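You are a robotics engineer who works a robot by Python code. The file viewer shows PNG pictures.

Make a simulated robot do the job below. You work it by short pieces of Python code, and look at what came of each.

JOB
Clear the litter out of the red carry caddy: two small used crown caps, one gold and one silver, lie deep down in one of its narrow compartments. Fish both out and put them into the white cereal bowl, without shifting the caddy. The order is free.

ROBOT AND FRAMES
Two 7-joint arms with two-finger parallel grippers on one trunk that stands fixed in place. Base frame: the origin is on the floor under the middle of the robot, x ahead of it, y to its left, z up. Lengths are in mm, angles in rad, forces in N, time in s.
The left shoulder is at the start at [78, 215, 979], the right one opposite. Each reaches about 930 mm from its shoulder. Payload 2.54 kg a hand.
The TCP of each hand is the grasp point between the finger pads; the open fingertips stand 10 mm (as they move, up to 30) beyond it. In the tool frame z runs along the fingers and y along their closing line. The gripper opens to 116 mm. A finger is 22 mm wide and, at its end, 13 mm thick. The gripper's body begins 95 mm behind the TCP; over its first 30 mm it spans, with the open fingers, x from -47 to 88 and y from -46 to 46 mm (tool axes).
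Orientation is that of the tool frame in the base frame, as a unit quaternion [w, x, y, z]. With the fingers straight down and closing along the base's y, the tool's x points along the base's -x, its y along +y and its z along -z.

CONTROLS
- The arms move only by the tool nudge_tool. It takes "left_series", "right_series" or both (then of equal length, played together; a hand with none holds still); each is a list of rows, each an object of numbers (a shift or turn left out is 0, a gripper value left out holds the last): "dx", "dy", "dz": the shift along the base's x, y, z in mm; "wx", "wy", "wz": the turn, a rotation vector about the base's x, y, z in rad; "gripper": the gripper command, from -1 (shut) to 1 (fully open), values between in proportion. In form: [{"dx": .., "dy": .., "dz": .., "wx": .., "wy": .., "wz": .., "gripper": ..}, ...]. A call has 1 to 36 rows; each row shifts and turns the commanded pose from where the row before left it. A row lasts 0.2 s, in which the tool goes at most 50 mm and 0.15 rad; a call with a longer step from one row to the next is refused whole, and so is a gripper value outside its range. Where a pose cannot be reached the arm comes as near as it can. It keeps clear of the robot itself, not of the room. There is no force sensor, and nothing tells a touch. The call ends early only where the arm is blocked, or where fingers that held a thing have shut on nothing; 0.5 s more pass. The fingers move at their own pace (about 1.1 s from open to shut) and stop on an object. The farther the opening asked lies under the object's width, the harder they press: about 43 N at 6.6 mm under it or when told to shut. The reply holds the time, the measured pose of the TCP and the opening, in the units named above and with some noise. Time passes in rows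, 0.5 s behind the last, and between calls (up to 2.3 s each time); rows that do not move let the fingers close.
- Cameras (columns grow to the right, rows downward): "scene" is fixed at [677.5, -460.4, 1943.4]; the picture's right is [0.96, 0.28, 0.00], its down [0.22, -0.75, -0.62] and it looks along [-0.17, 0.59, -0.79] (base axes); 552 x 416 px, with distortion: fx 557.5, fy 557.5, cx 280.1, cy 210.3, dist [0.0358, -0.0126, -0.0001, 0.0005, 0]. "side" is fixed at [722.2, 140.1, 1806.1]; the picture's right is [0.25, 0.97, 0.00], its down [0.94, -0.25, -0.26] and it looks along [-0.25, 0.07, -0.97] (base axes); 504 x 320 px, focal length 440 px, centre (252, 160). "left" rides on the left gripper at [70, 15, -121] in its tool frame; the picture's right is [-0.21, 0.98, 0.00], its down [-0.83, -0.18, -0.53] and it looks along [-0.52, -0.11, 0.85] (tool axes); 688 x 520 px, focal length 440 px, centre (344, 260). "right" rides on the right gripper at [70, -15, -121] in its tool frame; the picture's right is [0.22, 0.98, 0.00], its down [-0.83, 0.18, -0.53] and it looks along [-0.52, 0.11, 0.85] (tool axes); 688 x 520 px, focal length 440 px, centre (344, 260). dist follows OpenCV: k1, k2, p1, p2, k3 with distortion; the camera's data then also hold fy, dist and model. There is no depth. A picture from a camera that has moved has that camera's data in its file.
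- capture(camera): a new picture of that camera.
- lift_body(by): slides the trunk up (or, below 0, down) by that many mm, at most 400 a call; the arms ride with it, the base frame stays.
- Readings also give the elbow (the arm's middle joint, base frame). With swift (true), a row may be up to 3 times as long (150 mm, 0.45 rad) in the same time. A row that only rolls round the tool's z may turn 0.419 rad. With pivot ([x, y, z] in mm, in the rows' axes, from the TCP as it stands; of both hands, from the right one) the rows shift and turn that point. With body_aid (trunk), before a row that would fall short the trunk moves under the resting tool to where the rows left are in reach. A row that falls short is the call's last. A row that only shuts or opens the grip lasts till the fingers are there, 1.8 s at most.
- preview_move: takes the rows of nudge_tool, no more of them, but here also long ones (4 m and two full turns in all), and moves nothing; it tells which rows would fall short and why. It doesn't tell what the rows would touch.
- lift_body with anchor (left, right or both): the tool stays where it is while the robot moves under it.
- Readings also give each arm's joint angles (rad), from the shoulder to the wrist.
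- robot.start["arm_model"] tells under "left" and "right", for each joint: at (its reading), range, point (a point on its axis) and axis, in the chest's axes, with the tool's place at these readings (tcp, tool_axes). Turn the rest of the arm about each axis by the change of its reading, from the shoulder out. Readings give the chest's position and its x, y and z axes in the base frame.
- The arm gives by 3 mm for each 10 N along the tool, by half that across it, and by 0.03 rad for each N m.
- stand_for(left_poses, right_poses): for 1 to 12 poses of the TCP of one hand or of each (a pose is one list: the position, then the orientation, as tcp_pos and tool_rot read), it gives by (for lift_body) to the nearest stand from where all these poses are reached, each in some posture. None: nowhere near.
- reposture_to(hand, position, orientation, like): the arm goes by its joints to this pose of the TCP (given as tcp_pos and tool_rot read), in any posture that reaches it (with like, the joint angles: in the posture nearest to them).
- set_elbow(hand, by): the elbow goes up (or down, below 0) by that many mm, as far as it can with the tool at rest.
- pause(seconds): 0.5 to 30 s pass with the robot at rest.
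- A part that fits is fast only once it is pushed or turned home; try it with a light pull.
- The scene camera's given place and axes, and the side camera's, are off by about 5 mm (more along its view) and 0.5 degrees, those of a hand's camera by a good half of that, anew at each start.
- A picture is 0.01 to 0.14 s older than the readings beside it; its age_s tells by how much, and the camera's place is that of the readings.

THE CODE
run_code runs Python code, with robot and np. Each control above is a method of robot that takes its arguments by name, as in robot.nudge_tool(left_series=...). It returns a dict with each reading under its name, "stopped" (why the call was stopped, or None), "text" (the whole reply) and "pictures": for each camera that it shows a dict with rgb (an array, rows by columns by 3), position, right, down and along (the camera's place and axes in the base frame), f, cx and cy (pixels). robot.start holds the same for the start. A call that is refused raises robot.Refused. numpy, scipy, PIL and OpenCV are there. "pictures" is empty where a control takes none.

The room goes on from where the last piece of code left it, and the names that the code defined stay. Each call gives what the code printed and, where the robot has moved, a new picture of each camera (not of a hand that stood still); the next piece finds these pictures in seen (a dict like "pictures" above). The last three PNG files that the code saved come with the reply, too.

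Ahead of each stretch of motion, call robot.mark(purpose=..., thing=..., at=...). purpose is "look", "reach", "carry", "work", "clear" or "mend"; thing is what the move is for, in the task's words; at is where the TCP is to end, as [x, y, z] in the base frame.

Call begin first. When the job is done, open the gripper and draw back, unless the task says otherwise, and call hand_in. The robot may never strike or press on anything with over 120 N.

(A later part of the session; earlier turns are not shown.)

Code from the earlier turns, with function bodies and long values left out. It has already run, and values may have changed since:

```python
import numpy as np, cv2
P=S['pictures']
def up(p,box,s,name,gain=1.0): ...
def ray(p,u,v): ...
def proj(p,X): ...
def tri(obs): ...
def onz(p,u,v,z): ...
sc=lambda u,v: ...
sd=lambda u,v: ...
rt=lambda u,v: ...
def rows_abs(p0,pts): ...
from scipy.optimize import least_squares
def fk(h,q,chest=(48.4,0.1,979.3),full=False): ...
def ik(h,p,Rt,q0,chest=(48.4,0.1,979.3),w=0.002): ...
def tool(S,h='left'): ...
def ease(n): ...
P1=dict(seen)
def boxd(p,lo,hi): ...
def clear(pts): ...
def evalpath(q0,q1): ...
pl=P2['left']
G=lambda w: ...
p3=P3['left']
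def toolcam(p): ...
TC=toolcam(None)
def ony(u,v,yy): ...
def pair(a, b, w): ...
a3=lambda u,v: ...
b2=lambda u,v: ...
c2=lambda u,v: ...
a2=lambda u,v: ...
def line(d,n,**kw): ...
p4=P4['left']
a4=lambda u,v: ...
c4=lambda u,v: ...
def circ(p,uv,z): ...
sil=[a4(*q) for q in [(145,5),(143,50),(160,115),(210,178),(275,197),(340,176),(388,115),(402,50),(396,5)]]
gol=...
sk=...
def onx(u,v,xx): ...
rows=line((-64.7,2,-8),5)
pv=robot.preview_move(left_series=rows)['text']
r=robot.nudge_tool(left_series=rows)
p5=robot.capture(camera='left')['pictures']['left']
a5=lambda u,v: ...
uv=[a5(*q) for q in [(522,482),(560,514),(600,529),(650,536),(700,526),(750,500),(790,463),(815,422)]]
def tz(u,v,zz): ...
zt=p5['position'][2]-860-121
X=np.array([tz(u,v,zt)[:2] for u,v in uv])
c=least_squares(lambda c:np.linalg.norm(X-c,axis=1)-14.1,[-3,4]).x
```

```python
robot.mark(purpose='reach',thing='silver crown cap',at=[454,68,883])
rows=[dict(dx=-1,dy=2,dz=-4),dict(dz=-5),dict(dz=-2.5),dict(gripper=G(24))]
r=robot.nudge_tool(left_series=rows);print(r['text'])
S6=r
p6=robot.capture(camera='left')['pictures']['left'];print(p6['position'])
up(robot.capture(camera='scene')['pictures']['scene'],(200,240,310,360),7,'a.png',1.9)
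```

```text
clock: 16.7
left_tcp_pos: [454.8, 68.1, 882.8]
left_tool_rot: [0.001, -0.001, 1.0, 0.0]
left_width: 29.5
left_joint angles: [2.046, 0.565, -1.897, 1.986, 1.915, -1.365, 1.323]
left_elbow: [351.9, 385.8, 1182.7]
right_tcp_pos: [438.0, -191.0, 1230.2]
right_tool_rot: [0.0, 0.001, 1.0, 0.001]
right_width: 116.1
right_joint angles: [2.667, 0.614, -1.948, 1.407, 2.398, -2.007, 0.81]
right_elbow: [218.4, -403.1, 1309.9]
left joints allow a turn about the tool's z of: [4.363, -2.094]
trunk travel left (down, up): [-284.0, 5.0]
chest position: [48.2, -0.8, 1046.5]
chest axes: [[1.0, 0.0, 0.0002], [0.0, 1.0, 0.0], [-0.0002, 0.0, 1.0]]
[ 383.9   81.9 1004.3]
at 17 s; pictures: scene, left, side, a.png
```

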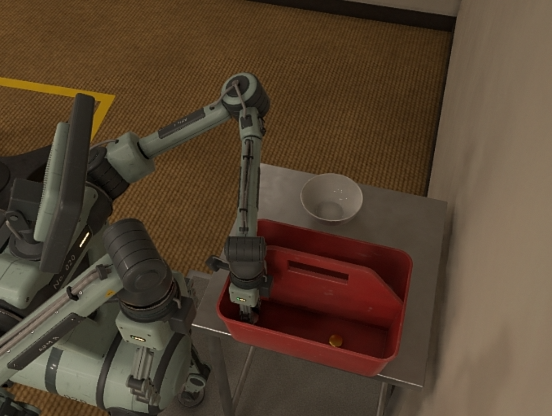

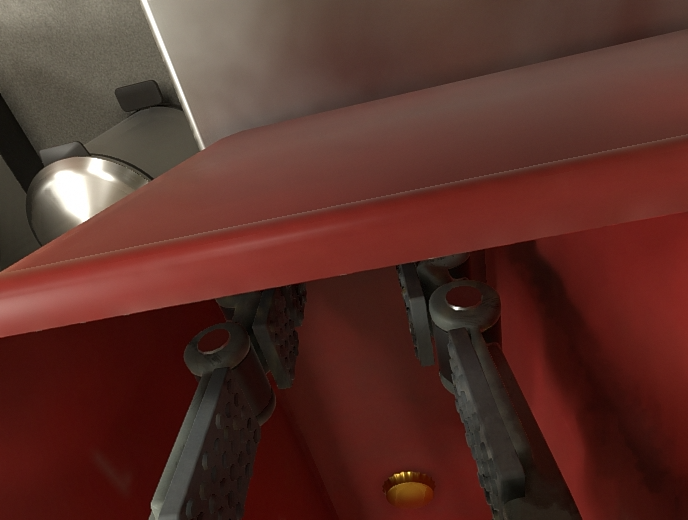

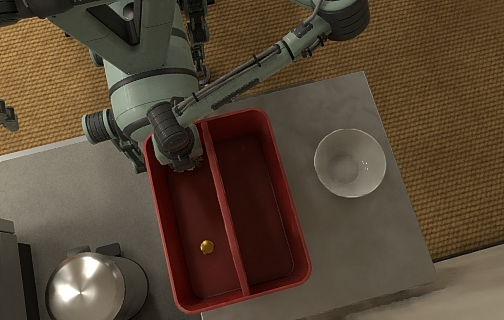

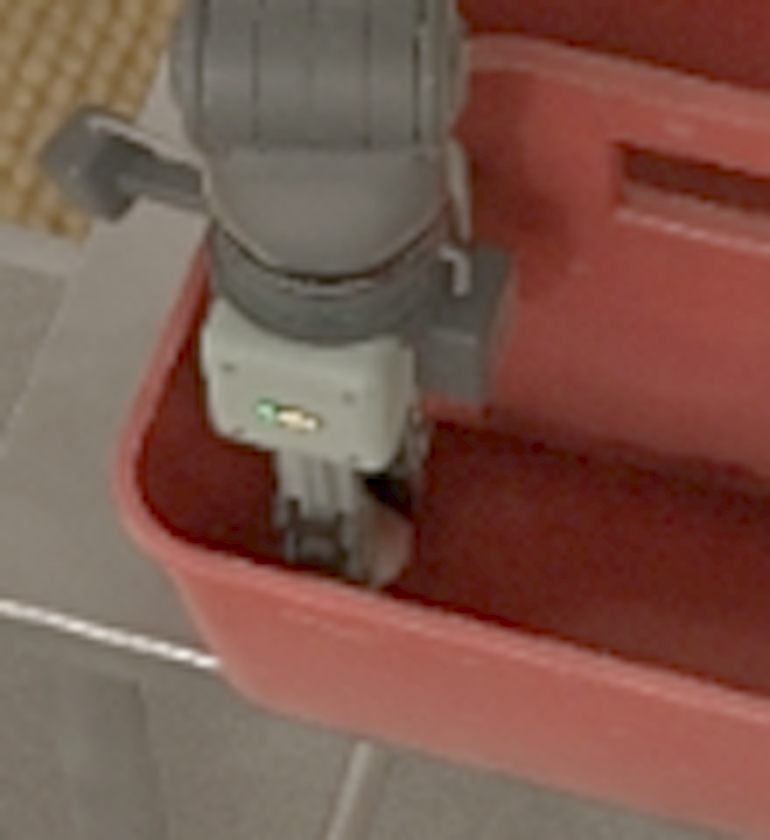

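```python
robot.mark(purpose='carry',thing='silver crown cap',at=[552,397,900])
r=robot.nudge_tool(left_series=line((4,-5,110),6));print(r['text'])
S7=r
p7=robot.capture(camera='left')['pictures']['left'];print(p7['position'])
up(p7,(230,130,460,310),5,'a.png',1.7)
up(P1['left'],(380,150,540,300),6,'b.png',1.2)
up(P['side'],(305,120,395,205),10,'c.png',1.2)
```

```text
clock: 18.3
left_tcp_pos: [458.3, 63.2, 993.5]
left_tool_rot: [0.001, -0.001, 1.0, 0.0]
left_width: 29.5
left_joint angles: [2.18, 0.546, -1.766, 1.85, 2.1, -1.564, 1.251]
left_elbow: [336.0, 381.3, 1221.4]
right_tcp_pos: [438.1, -191.0, 1230.2]
right_tool_rot: [0.0, 0.001, 1.0, 0.0]
right_width: 116.1
right_joint angles: [2.667, 0.613, -1.946, 1.403, 2.398, -2.009, 0.81]
right_elbow: [221.6, -398.5, 1307.7]
left joints allow a turn about the tool's z of: [4.363, -2.269]
trunk travel left (down, up): [-284.0, 5.0]
chest position: [48.3, -0.8, 1045.6]
chest axes: [[1.0, 0.0, 0.0], [0.0, 1.0, 0.0], [0.0, 0.0, 1.0]]
[ 386.1   77.9 1113.6]
at 18 s; pictures: scene, left, side, a.png, b.png, c.png
```

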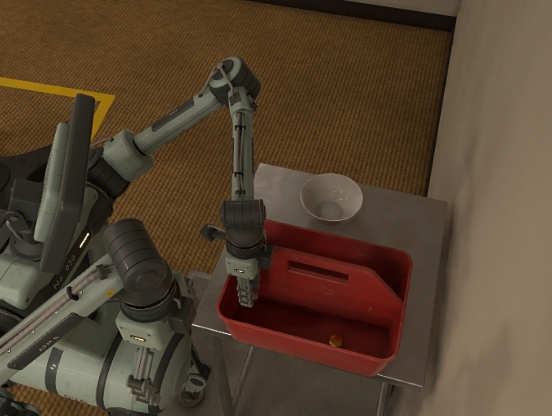

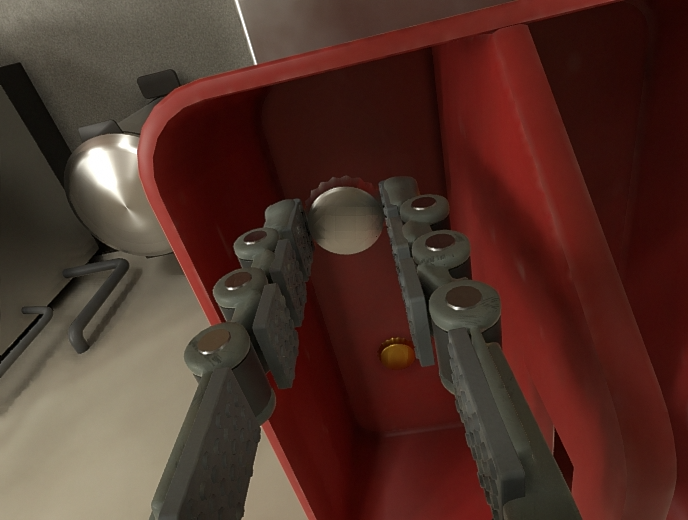

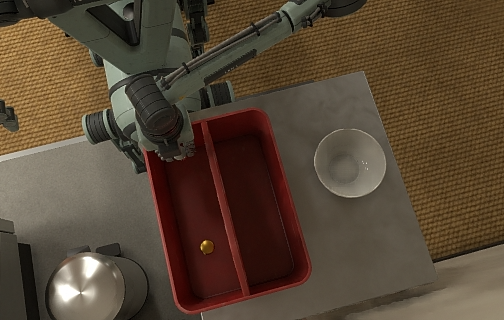

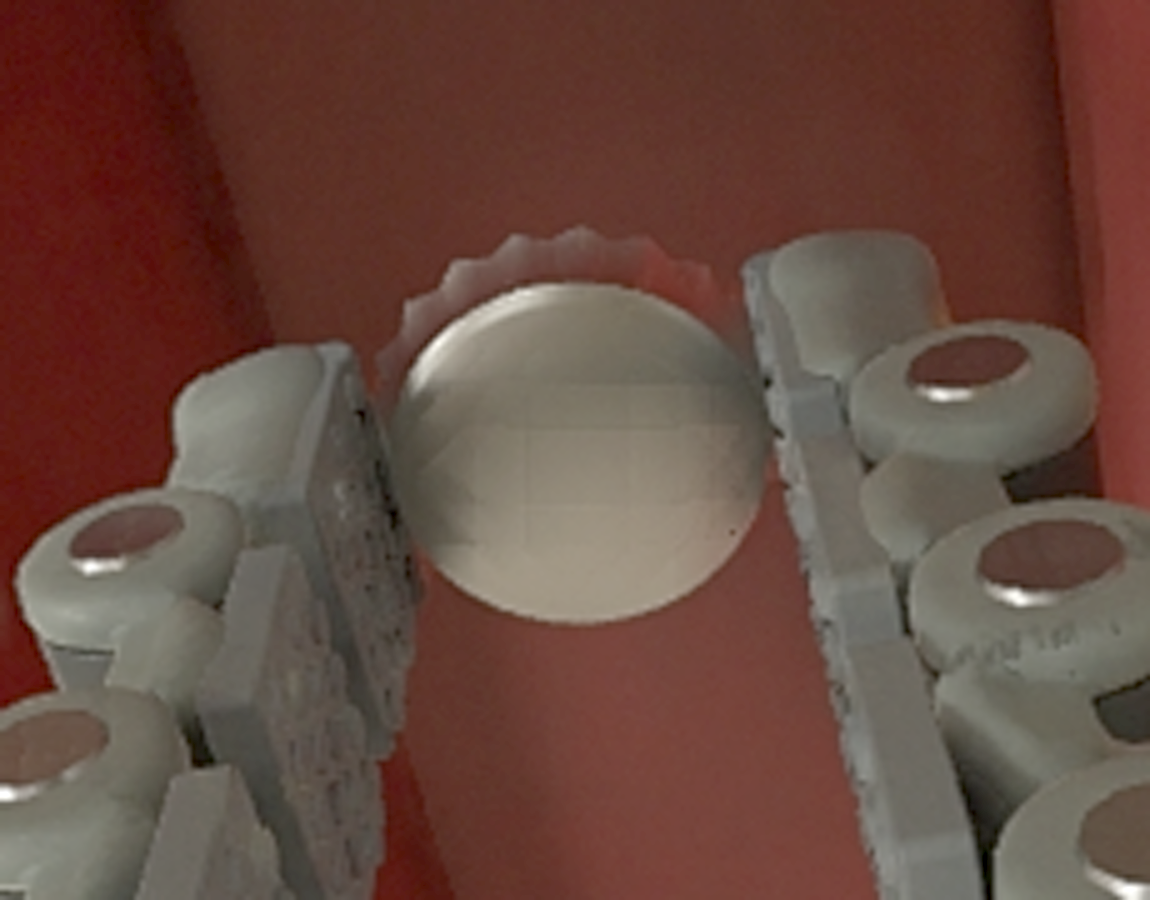

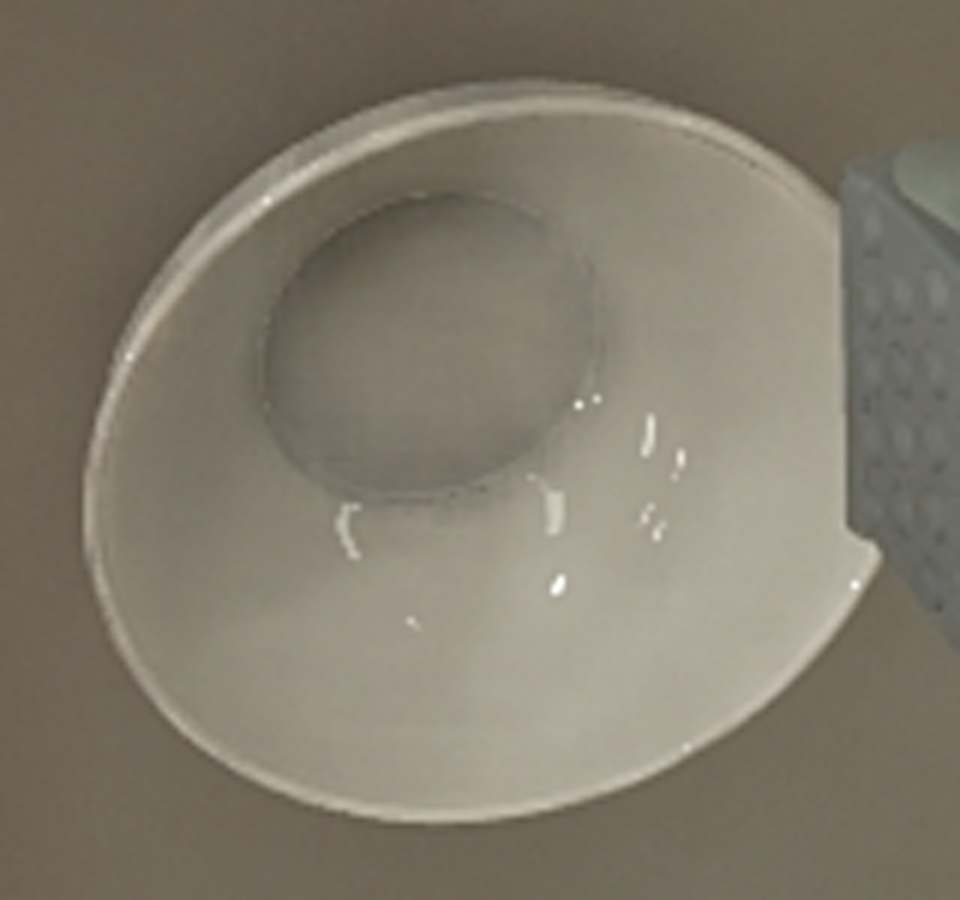

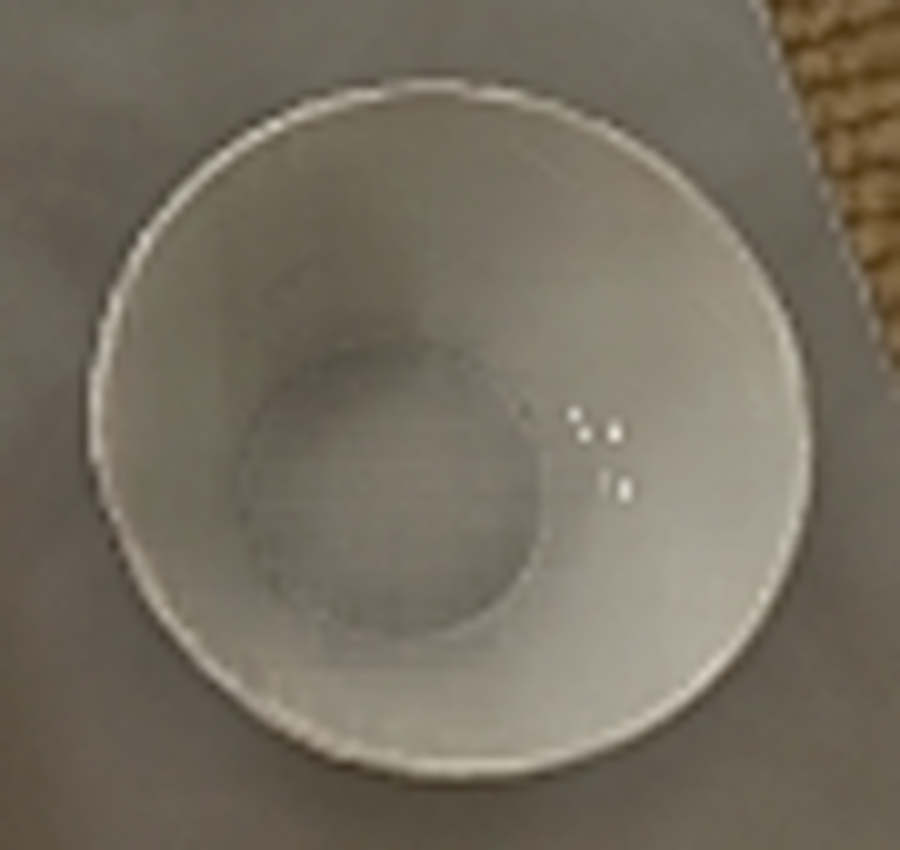

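```python
from scipy.interpolate import PchipInterpolator, splprep, splev, BSpline
b1=lambda u,v:(380+u/6,150+v/6)
bot1=[b1(*q) for q in [(262,360),(290,262),(360,207),(450,191),(540,215),(596,300),(580,400),(500,478),(400,501),(300,462)]]
for z in (855,860,865): print(z,circ(P1['left'],bot1,z))
def curve(ctrl,n,**kw):
    C=np.array(ctrl,float);k=min(2,len(C)-1)
    t=np.r_[np.zeros(k),np.linspace(0,1,len(C)-k+1),np.ones(k)]
    X=BSpline(t,C,k)(np.linspace(0,1,600))
    s=np.r_[0,np.cumsum(np.linalg.norm(np.diff(X,axis=0),axis=1))]
    w=np.ones(n);w[0]=w[-1]=0.35;w[1]=w[-2]=0.7
    ss=np.r_[0,np.cumsum(w)]/w.sum()*s[-1]
    Y=np.stack([np.interp(ss,s,X[:,i]) for i in range(3)],1)
    return [dict(dx=float(d[0]),dy=float(d[1]),dz=float(d[2]),**kw) for d in np.diff(Y,axis=0)],Y
cur=np.array([457.5,63,993])
rows,Y=curve([cur,(460,63,1112),(485,200,1112),(535,398,1060),(537,398,950)],17)
print(Y.round())
pv=robot.preview_move(left_series=rows)['text'];print(pv)
if 'would fall short' not in pv:
    robot.mark(purpose='carry',thing='silver crown cap',at=[537,398,893])
    r=robot.nudge_tool(left_series=rows);print(r['text']);S8=r
    p8=robot.capture(camera='left')['pictures']['left'];print(p8['position'])
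    up(p8,(190,20,520,330),3.5,'a.png',1.0)
```

```text
855 (array([555.9, 399. ]), np.float64(69.5))
860 (array([553.2, 398.2]), np.float64(68.7))
865 (array([550.6, 397.4]), np.float64(68.0))
[[ 458.   63.  993.]
 [ 458.   63. 1005.]
 [ 459.   65. 1029.]
 [ 461.   72. 1062.]
 [ 464.   87. 1092.]
 [ 469.  115. 1110.]
 [ 476.  148. 1112.]
 [ 482.  182. 1109.]
 [ 490.  215. 1104.]
 [ 497.  247. 1098.]
 [ 505.  280. 1091.]
 [ 513.  312. 1082.]
 [ 521.  342. 1068.]
 [ 528.  367. 1047.]
 [ 533.  385. 1018.]
 [ 536.  395.  986.]
 [ 537.  398.  962.]
 [ 537.  398.  950.]]
every row is in reach
clock: 22.2
left_tcp_pos: [536.8, 398.8, 951.8]
left_tool_rot: [0.001, -0.001, 1.0, 0.0]
left_width: 29.5
left_joint angles: [2.145, 1.119, -1.944, 1.581, 1.813, -1.716, 0.436]
left_elbow: [225.6, 522.2, 1130.7]
right_tcp_pos: [438.1, -191.1, 1230.2]
right_tool_rot: [0.0, 0.001, 1.0, 0.001]
right_width: 116.1
right_joint angles: [2.667, 0.613, -1.946, 1.401, 2.398, -2.011, 0.808]
right_elbow: [220.3, -401.1, 1308.8]
left joints allow a turn about the tool's z of: [3.316, -2.618]
trunk travel left (down, up): [-284.0, 5.0]
chest position: [47.4, 0.6, 1047.9]
chest axes: [[1.0, 0.0, 0.0], [0.0, 1.0, 0.0001], [0.0, -0.0001, 1.0]]
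[ 466.6  412.5 1071.9]
at 22 s; pictures: scene, left, side, a.png
```

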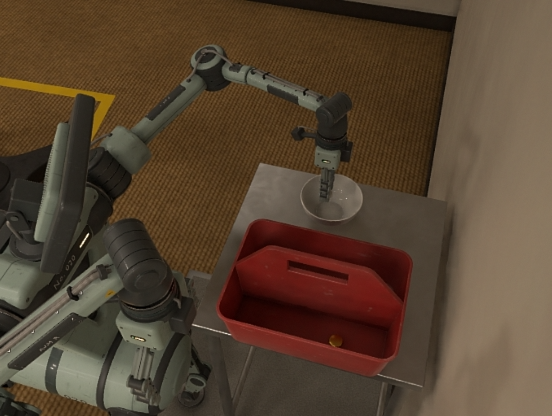

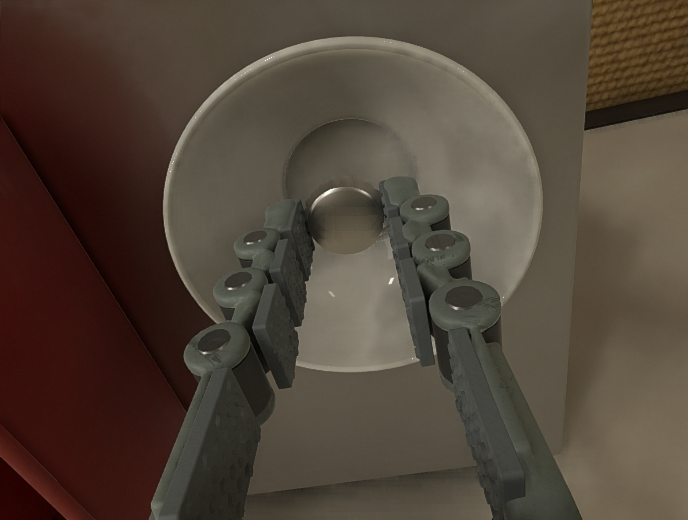

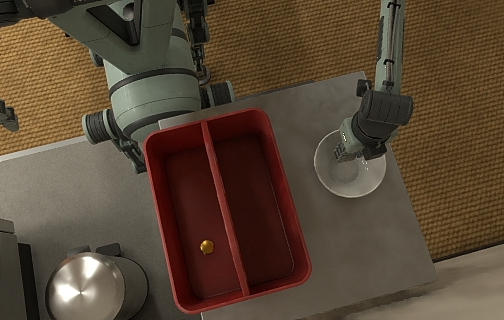

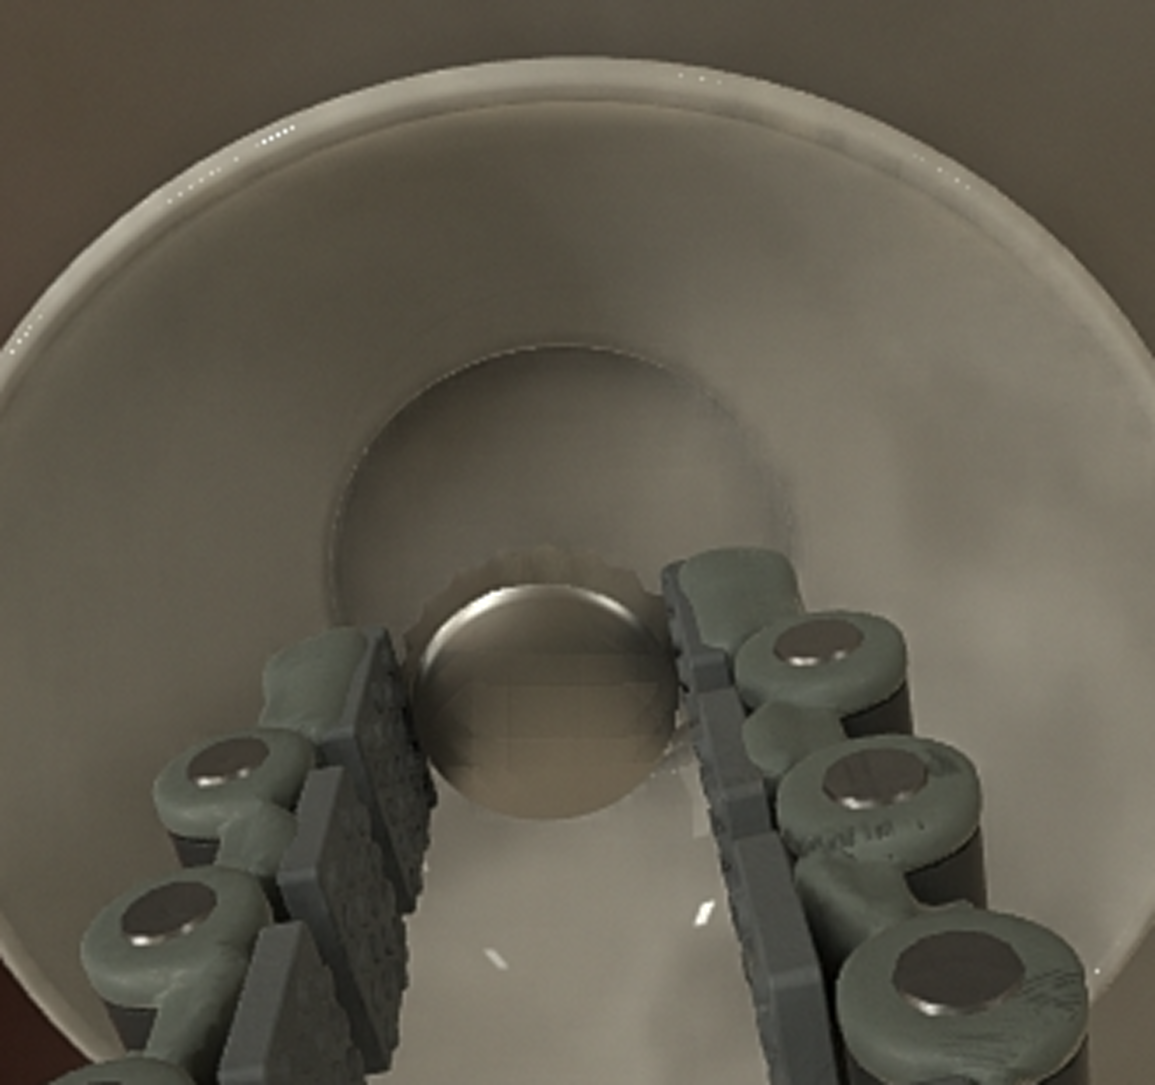

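```python
a8=lambda u,v:(190+u/3.5,20+v/3.5)
bot8=[a8(*q) for q in [(334,615),(333,540),(366,452),(440,380),(500,354),(560,345),(630,355),(700,392),(765,468),(785,530),(660,772)]]
for z in (852,856,860,864): print(z,circ(P1['left'],bot1,z),circ(p8,bot8,z))
rim8=[(164,205),(200,110),(270,55),(355,37),(450,60),(520,125),(543,205),(520,280),(350,372),(200,295)]
rim1=[b1(*q) for q in [(84,510),(128,352),(265,198),(530,98),(700,118),(880,555),(690,755),(440,826),(200,755)]]
for z in (905,910,915): print(z,circ(P1['left'],rim1,z),circ(p8,rim8,z))
```

```text
852 (array([557.4, 399.5]), np.float64(69.9)) (array([558.5, 395.9]), np.float64(71.5))
856 (array([555.4, 398.9]), np.float64(69.3)) (array([556.8, 396.2]), np.float64(70.2))
860 (array([553.2, 398.2]), np.float64(68.7)) (array([555.2, 396.5]), np.float64(68.9))
864 (array([551.1, 397.6]), np.float64(68.2)) (array([553.5, 396.8]), np.float64(67.6))
905 (array([562. , 400.7]), np.float64(154.5)) (array([561.3, 396.4]), np.float64(160.2))
910 (array([559. , 399.8]), np.float64(152.6)) (array([558.5, 396.9]), np.float64(155.3))
915 (array([556. , 398.9]), np.float64(150.8)) (array([555.6, 397.3]), np.float64(150.5))
at 22 s; pictures: none, as the robot has not moved
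```

```python
robot.mark(purpose='carry',thing='silver crown cap',at=[538,398,891])
rows=line((1,0,-60),5)+[dict(gripper=G(38))]
r=robot.nudge_tool(left_series=rows);print(r['text']);S9=r
```

```text
clock: 23.9
left_tcp_pos: [539.1, 397.4, 890.2]
left_tool_rot: [0.0, -0.001, 1.0, 0.001]
left_width: 37.5
left_joint angles: [2.066, 1.148, -1.997, 1.637, 1.768, -1.588, 0.45]
left_elbow: [223.4, 526.9, 1115.6]
right_tcp_pos: [438.2, -191.1, 1230.1]
right_tool_rot: [0.0, 0.001, 1.0, 0.001]
right_width: 116.1
right_joint angles: [2.667, 0.613, -1.946, 1.403, 2.398, -2.009, 0.81]
right_elbow: [222.7, -400.8, 1306.8]
left joints allow a turn about the tool's z of: [3.316, -2.618]
trunk travel left (down, up): [-284.0, 5.0]
chest position: [47.4, 0.6, 1048.2]
chest axes: [[1.0, 0.0, 0.0], [0.0, 1.0, 0.0], [0.0, 0.0, 1.0]]
at 24 s; pictures: scene, left, side
```

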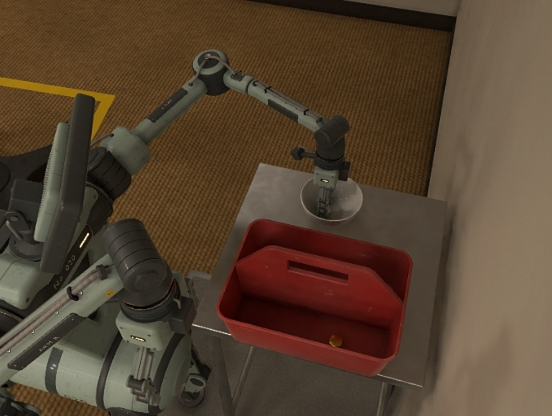

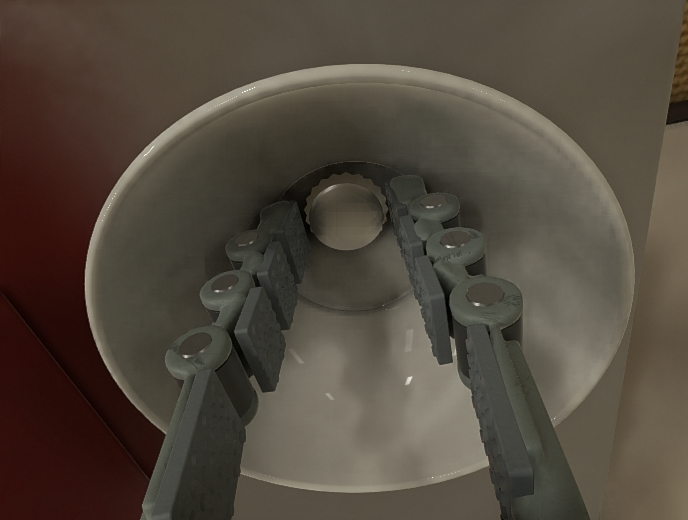

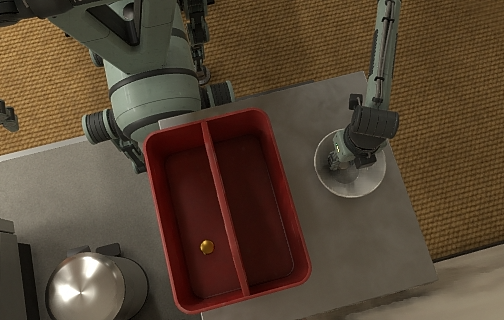

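```python
cur=np.array([538,398,890.])
rows,Y=curve([cur,(538,398,1060),(570,220,1122),(600,60,1128),(625,62,1065),(640,63,1005)],17)
for i,rw in enumerate(rows):
    if i>=2: rw['gripper']=G(46)
print(Y.round())
pv=robot.preview_move(left_series=rows+[dict(dz=-122)])['text'];print(pv)
if 'would fall short' not in pv:
    robot.mark(purpose='reach',thing='gold crown cap',at=[641,65,883])
    r=robot.nudge_tool(left_series=rows);print(r['text']);S10=r
    p10=robot.capture(camera='left')['pictures']['left'];print(p10['position'])
    up(p10,(230,80,450,310),5,'a.png',1.7)
```

```text
[[ 538.  398.  890.]
 [ 538.  398.  904.]
 [ 538.  396.  932.]
 [ 539.  392.  972.]
 [ 541.  382. 1010.]
 [ 544.  365. 1046.]
 [ 549.  338. 1075.]
 [ 555.  303. 1093.]
 [ 562.  265. 1105.]
 [ 569.  227. 1114.]
 [ 576.  188. 1121.]
 [ 583.  149. 1125.]
 [ 591.  110. 1125.]
 [ 602.   73. 1116.]
 [ 617.   61. 1084.]
 [ 629.   62. 1046.]
 [ 637.   63. 1019.]
 [ 640.   63. 1005.]]
every row is in reach
clock: 27.8
left_tcp_pos: [639.4, 62.1, 1006.8]
left_tool_rot: [0.0, -0.001, 1.0, 0.0]
left_width: 45.5
left_joint angles: [2.047, 0.257, -1.852, 1.073, 2.044, -1.665, 0.775]
left_elbow: [386.1, 285.8, 1200.9]
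right_tcp_pos: [438.1, -191.0, 1230.2]
right_tool_rot: [0.0, 0.001, 1.0, 0.0]
right_width: 116.1
right_joint angles: [2.667, 0.614, -1.946, 1.405, 2.398, -2.009, 0.81]
right_elbow: [222.7, -400.8, 1306.8]
left joints allow a turn about the tool's z of: [3.84, -2.443]
trunk travel left (down, up): [-284.0, 5.0]
chest position: [47.7, 0.4, 1047.2]
chest axes: [[1.0, 0.0, 0.0001], [0.0, 1.0, 0.0], [-0.0001, 0.0, 1.0]]
[ 570.    76.8 1127. ]
at 28 s; pictures: scene, left, side, a.png
```

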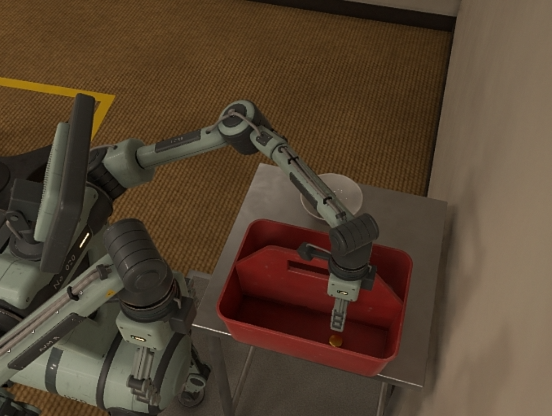

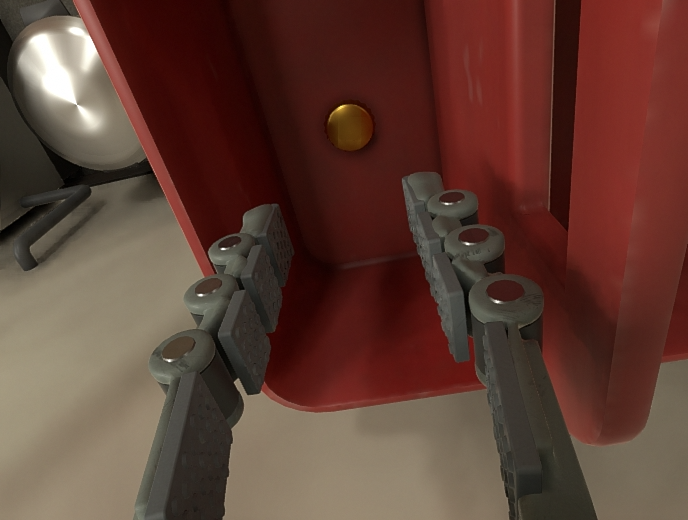

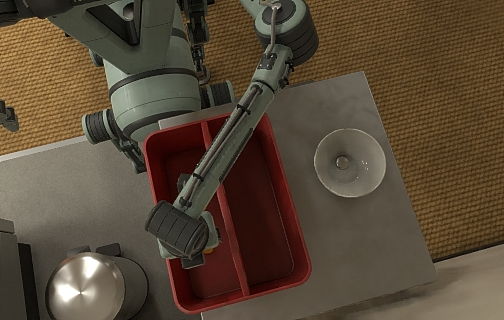

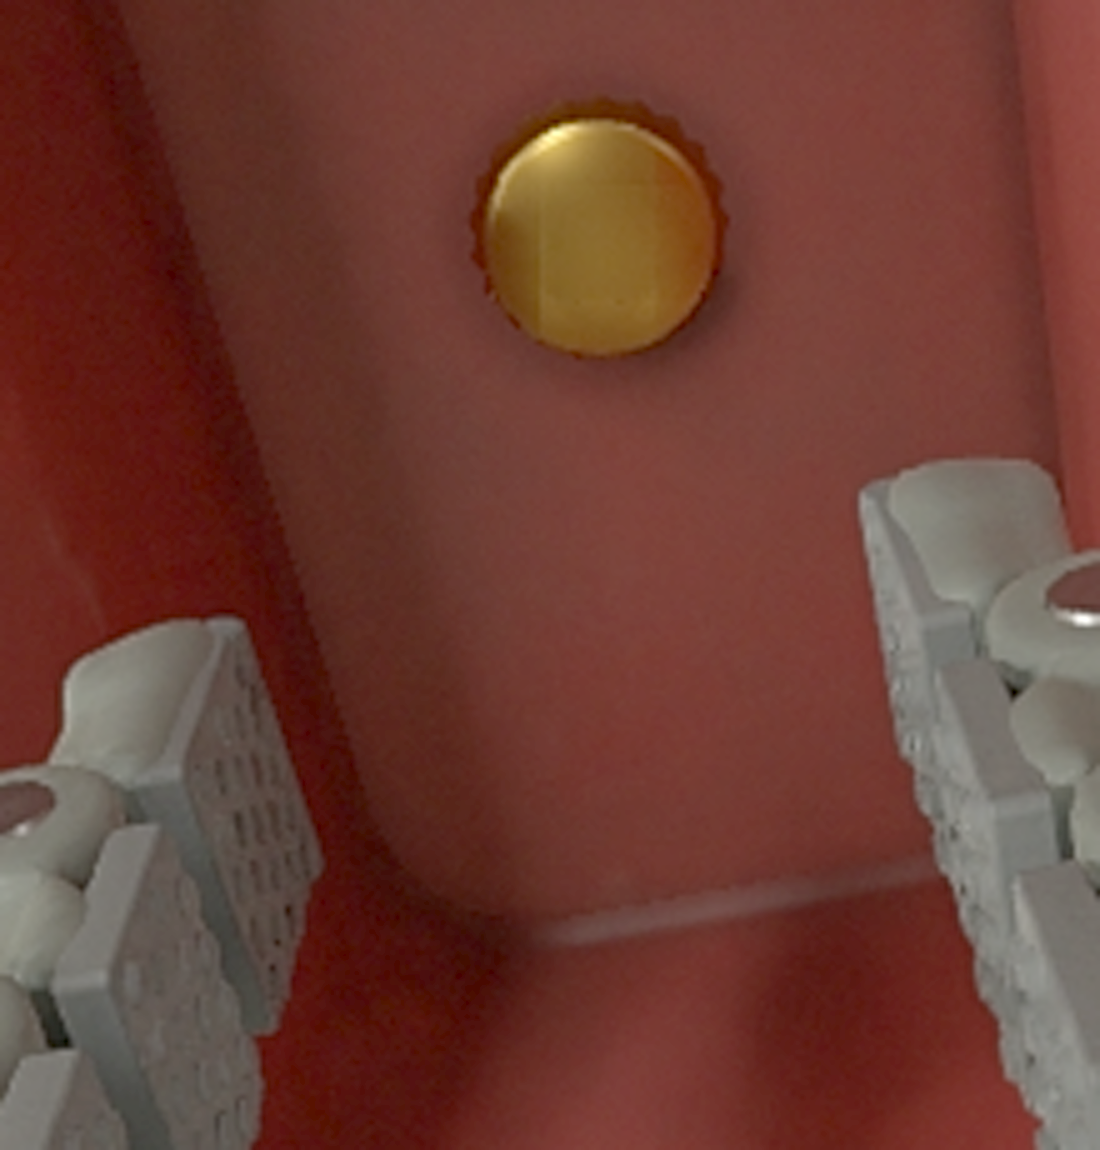

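```python
g=onz(p10,*a3(601,237),860);print(g)
robot.mark(purpose='reach',thing='gold crown cap',at=[640,66,883])
r=robot.nudge_tool(left_series=line((0,2.5,-110),6));print(r['text']);S11=r
p11=robot.capture(camera='left')['pictures']['left'];print(p11['position'])
up(p11,(230,130,460,310),5,'a.png',1.7)
```

```text
[643.1  64.8 860. ]
clock: 29.4
left_tcp_pos: [640.5, 65.6, 896.0]
left_tool_rot: [0.001, -0.001, 1.0, 0.0]
left_width: 45.5
left_joint angles: [1.922, 0.312, -1.918, 1.223, 1.963, -1.473, 0.836]
left_elbow: [398.3, 304.9, 1157.5]
right_tcp_pos: [438.1, -191.0, 1230.2]
right_tool_rot: [0.0, 0.001, 1.0, 0.001]
right_width: 116.1
right_joint angles: [2.667, 0.613, -1.946, 1.403, 2.398, -2.009, 0.81]
right_elbow: [222.7, -400.8, 1306.8]
left joints allow a turn about the tool's z of: [3.84, -2.443]
trunk travel left (down, up): [-284.0, 5.0]
chest position: [47.8, 0.4, 1046.8]
chest axes: [[1.0, 0.0, 0.0], [0.0, 1.0, 0.0], [0.0, 0.0, 1.0]]
[ 571.2   82.  1016.7]
at 29 s; pictures: scene, left, side, a.png
```

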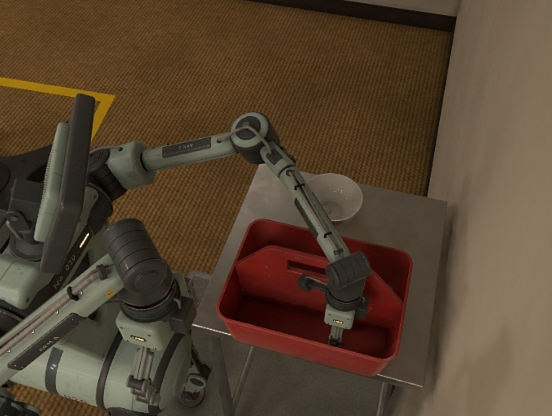

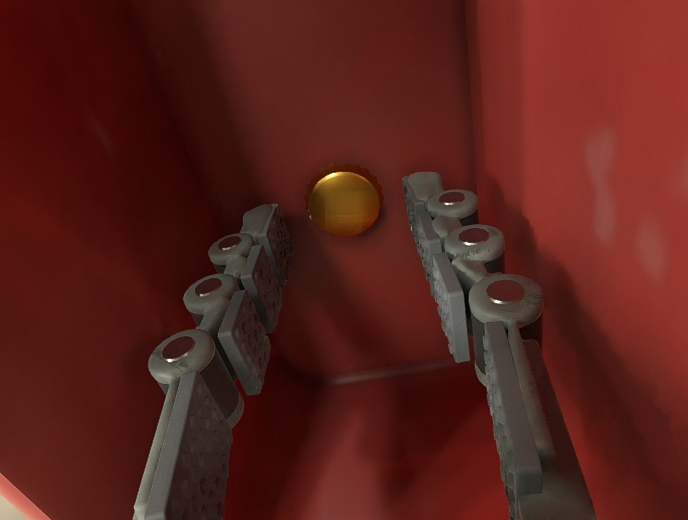

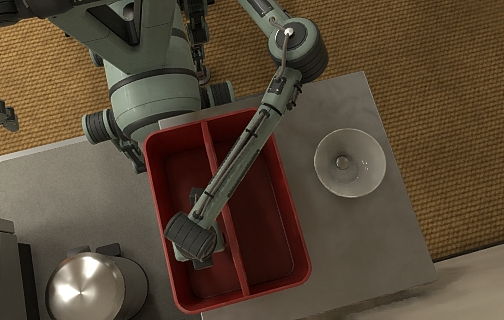

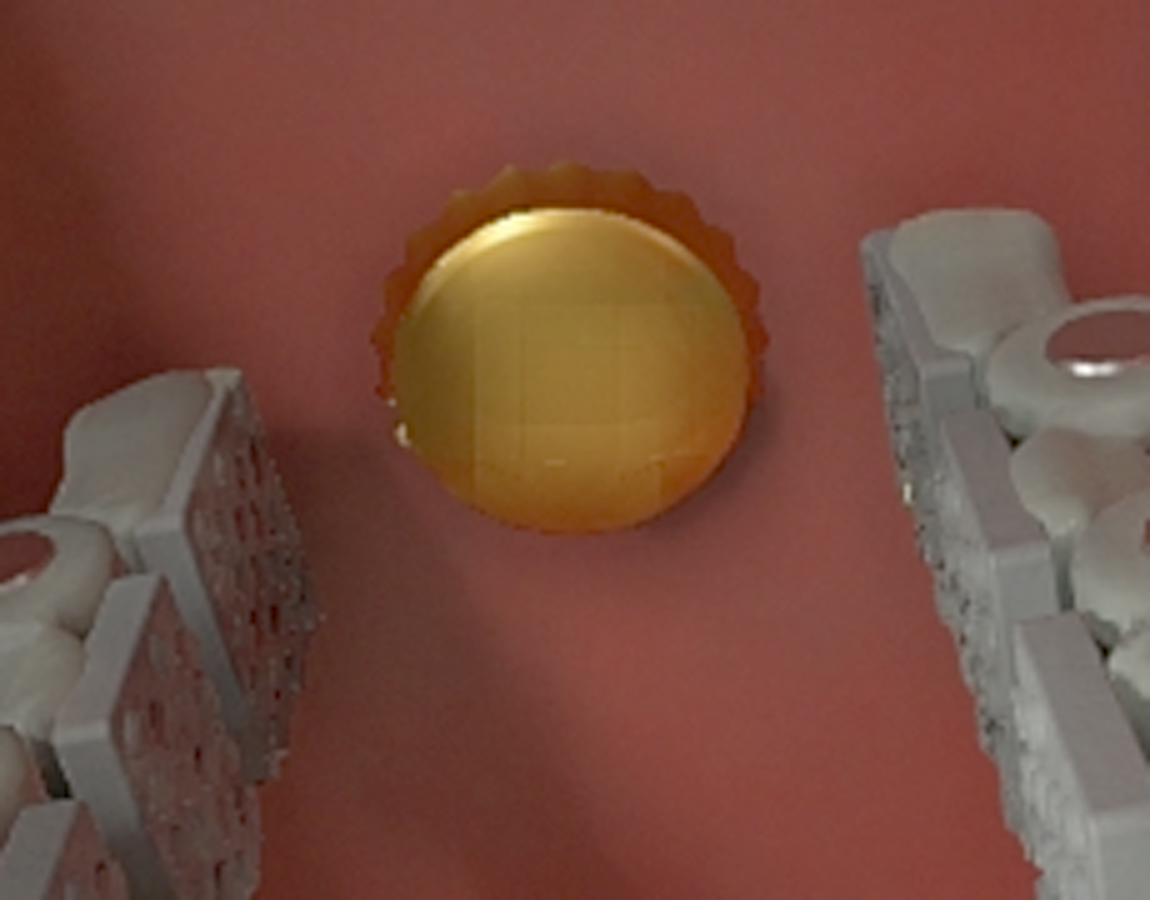

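```python
print(tz(*a5(570,371),p11['position'][2]-860-121))
robot.mark(purpose='reach',thing='gold crown cap',at=[640,66,883])
rows=[dict(dz=-5),dict(dz=-5.5),dict(dz=-2.7),dict(gripper=G(24))]
r=robot.nudge_tool(left_series=rows);print(r['text'])
p12=robot.capture(camera='left')['pictures']['left'];print(p12['position'])
up(p12,(230,130,460,310),5,'a.png',1.7)
```

```text
[-1.57138858 -0.69040184 35.7       ]
clock: 32.0
left_tcp_pos: [640.6, 65.2, 884.3]
left_tool_rot: [0.003, -0.001, 1.0, 0.0]
left_width: 29.8
left_joint angles: [1.901, 0.314, -1.92, 1.232, 1.946, -1.454, 0.843]
left_elbow: [400.9, 303.7, 1150.2]
right_tcp_pos: [437.9, -191.1, 1230.2]
right_tool_rot: [0.0, 0.001, 1.0, 0.001]
right_width: 116.1
right_joint angles: [2.667, 0.613, -1.946, 1.403, 2.398, -2.009, 0.81]
right_elbow: [222.7, -400.8, 1306.8]
left joints allow a turn about the tool's z of: [3.84, -2.443]
trunk travel left (down, up): [-284.0, 5.0]
chest position: [47.6, 0.4, 1046.8]
chest axes: [[1.0, 0.0, 0.0003], [0.0, 1.0, 0.0], [-0.0003, 0.0, 1.0]]
[ 569.7   78.2 1004.4]
at 32 s; pictures: scene, left, side, a.png
```

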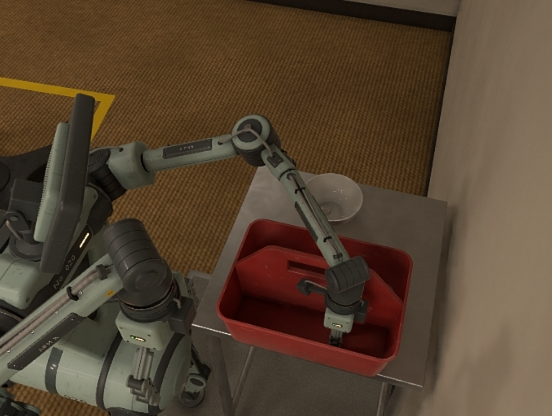

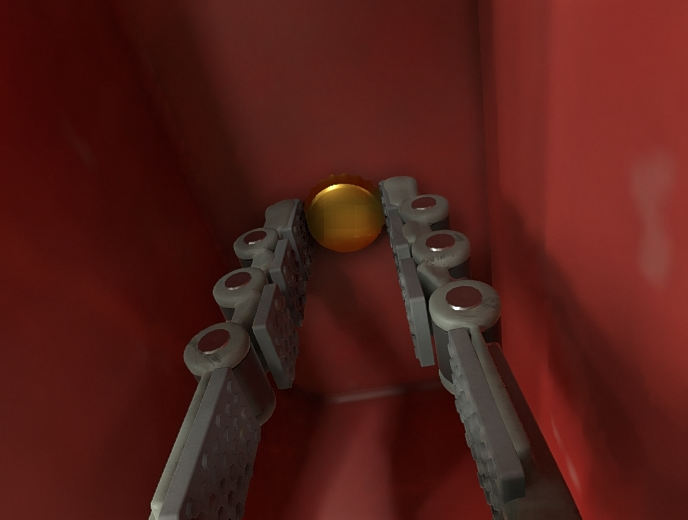

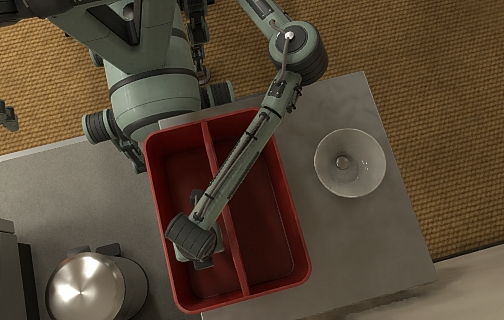

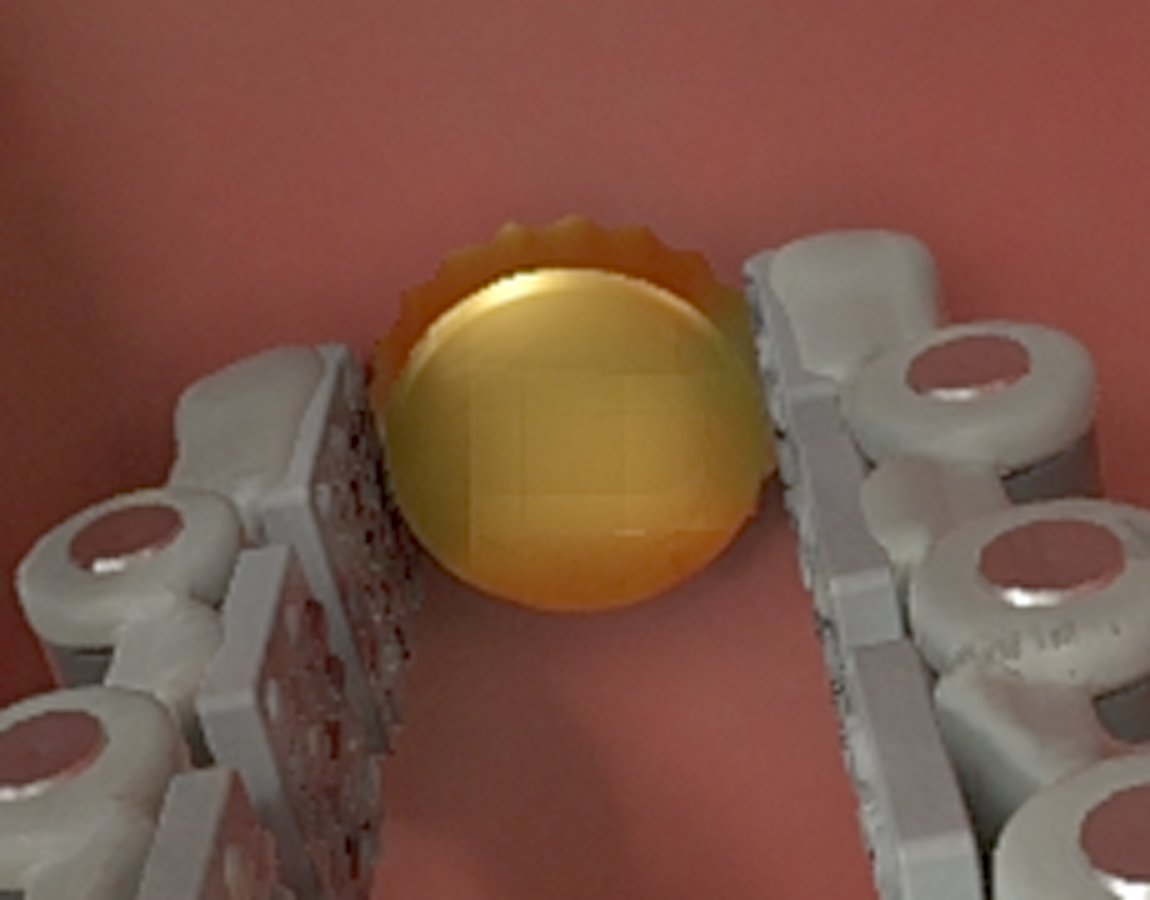

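```python
cur=np.array([640,65.5,882.])
rows,Y=curve([cur,(640,61,960),(622,60,1065),(600,60,1128),(582,220,1120),(572,398,1060),(572,398,935)],22)
print(Y.round())
pv=robot.preview_move(left_series=rows)['text'];print(pv)
if 'would fall short' not in pv:
    robot.mark(purpose='carry',thing='gold crown cap',at=[572,398,892])
    r=robot.nudge_tool(left_series=rows);print(r['text']);S13=r
    p13=robot.capture(camera='left')['pictures']['left'];print(p13['position'])
    up(p13,(190,20,520,330),3.5,'a.png',1.2)
```

```text
[[ 640.   66.  882.]
 [ 640.   65.  894.]
 [ 639.   64.  917.]
 [ 638.   62.  951.]
 [ 635.   61.  985.]
 [ 630.   60. 1018.]
 [ 623.   60. 1051.]
 [ 615.   60. 1084.]
 [ 604.   68. 1113.]
 [ 597.   99. 1123.]
 [ 592.  133. 1124.]
 [ 588.  166. 1122.]
 [ 585.  200. 1118.]
 [ 582.  233. 1111.]
 [ 580.  265. 1103.]
 [ 578.  298. 1094.]
 [ 576.  329. 1081.]
 [ 574.  356. 1062.]
 [ 573.  377. 1035.]
 [ 572.  389. 1003.]
 [ 572.  396.  970.]
 [ 572.  398.  947.]
 [ 572.  398.  935.]]
every row is in reach
clock: 36.8
left_tcp_pos: [573.1, 398.3, 932.5]
left_tool_rot: [0.003, -0.001, 1.0, 0.0]
left_width: 29.8
left_joint angles: [2.096, 1.031, -1.983, 1.457, 1.824, -1.644, 0.382]
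left_elbow: [252.2, 505.9, 1136.1]
right_tcp_pos: [438.2, -190.9, 1230.2]
right_tool_rot: [0.0, 0.001, 1.0, 0.0]
right_width: 116.1
right_joint angles: [2.667, 0.613, -1.946, 1.401, 2.398, -2.011, 0.808]
right_elbow: [220.0, -401.6, 1303.7]
left joints allow a turn about the tool's z of: [3.316, -2.618]
trunk travel left (down, up): [-284.0, 5.0]
chest position: [48.6, 0.6, 1046.4]
chest axes: [[1.0, 0.0, -0.0001], [0.0, 1.0, -0.0001], [0.0001, 0.0001, 1.0]]
[ 502.3  412.  1053.1]
at 37 s; pictures: scene, left, side, a.png
```

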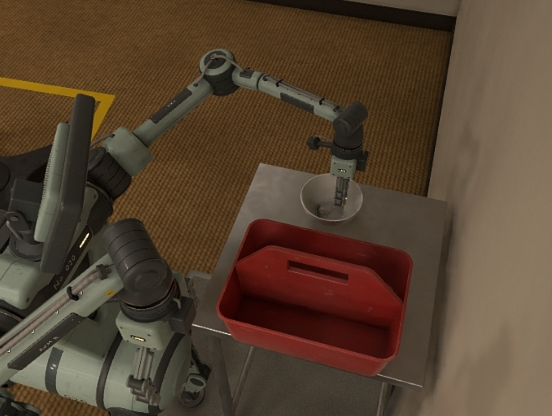

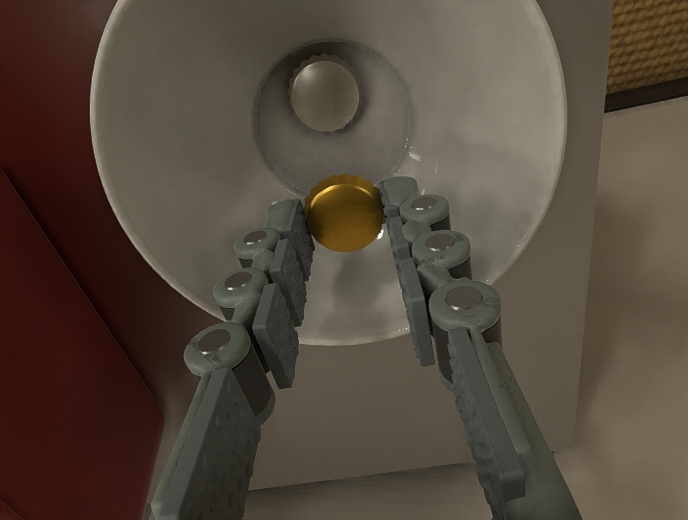

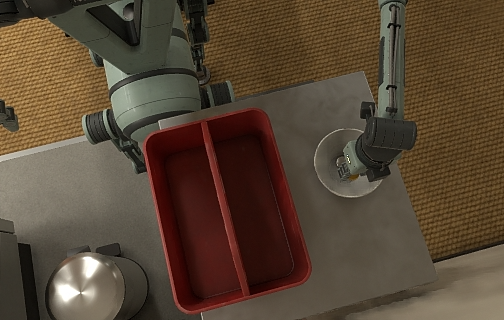

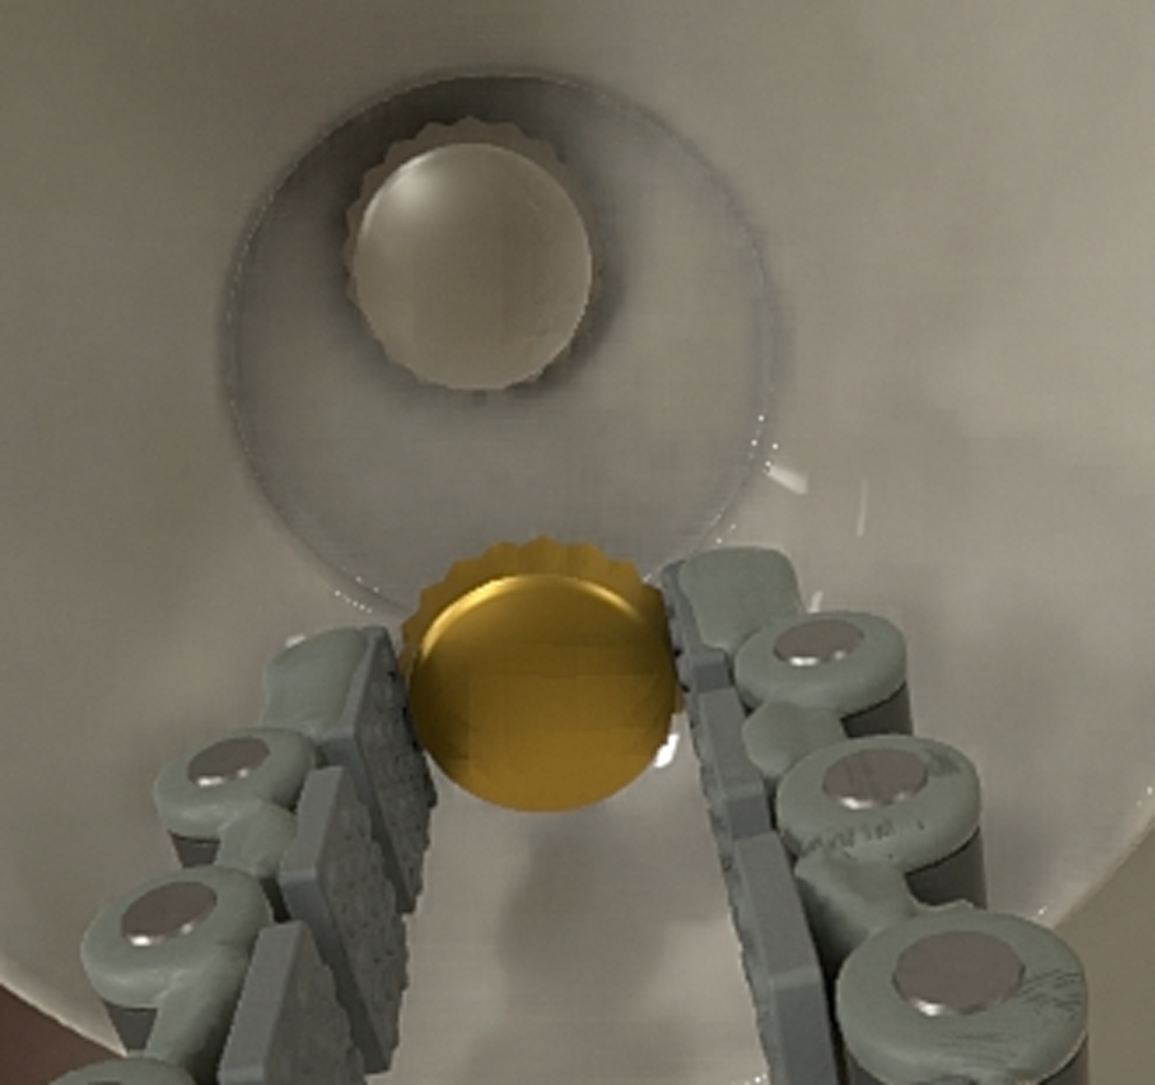

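```python
print(onz(p13,*a8(473,266),863))
robot.mark(purpose='carry',thing='gold crown cap',at=[572,398,894])
r=robot.nudge_tool(left_series=line((0,0.5,-39),4)+[dict(gripper=G(37))]);print(r['text'])
```

```text
[539.8 396.3 863. ]
clock: 38.3
left_tcp_pos: [573.6, 397.4, 896.2]
left_tool_rot: [0.002, 0.0, 1.0, 0.0]
left_width: 36.6
left_joint angles: [2.033, 1.054, -1.988, 1.496, 1.791, -1.578, 0.396]
left_elbow: [250.5, 508.5, 1124.2]
right_tcp_pos: [438.0, -191.0, 1230.2]
right_tool_rot: [0.0, 0.001, 1.0, 0.001]
right_width: 116.1
right_joint angles: [2.667, 0.613, -1.946, 1.401, 2.398, -2.011, 0.808]
right_elbow: [220.0, -401.6, 1303.7]
left joints allow a turn about the tool's z of: [3.316, -2.618]
trunk travel left (down, up): [-284.0, 5.0]
chest position: [48.5, 0.5, 1046.4]
chest axes: [[1.0, 0.0, 0.0001], [0.0, 1.0, 0.0], [-0.0001, 0.0, 1.0]]
at 38 s; pictures: scene, left, side
```

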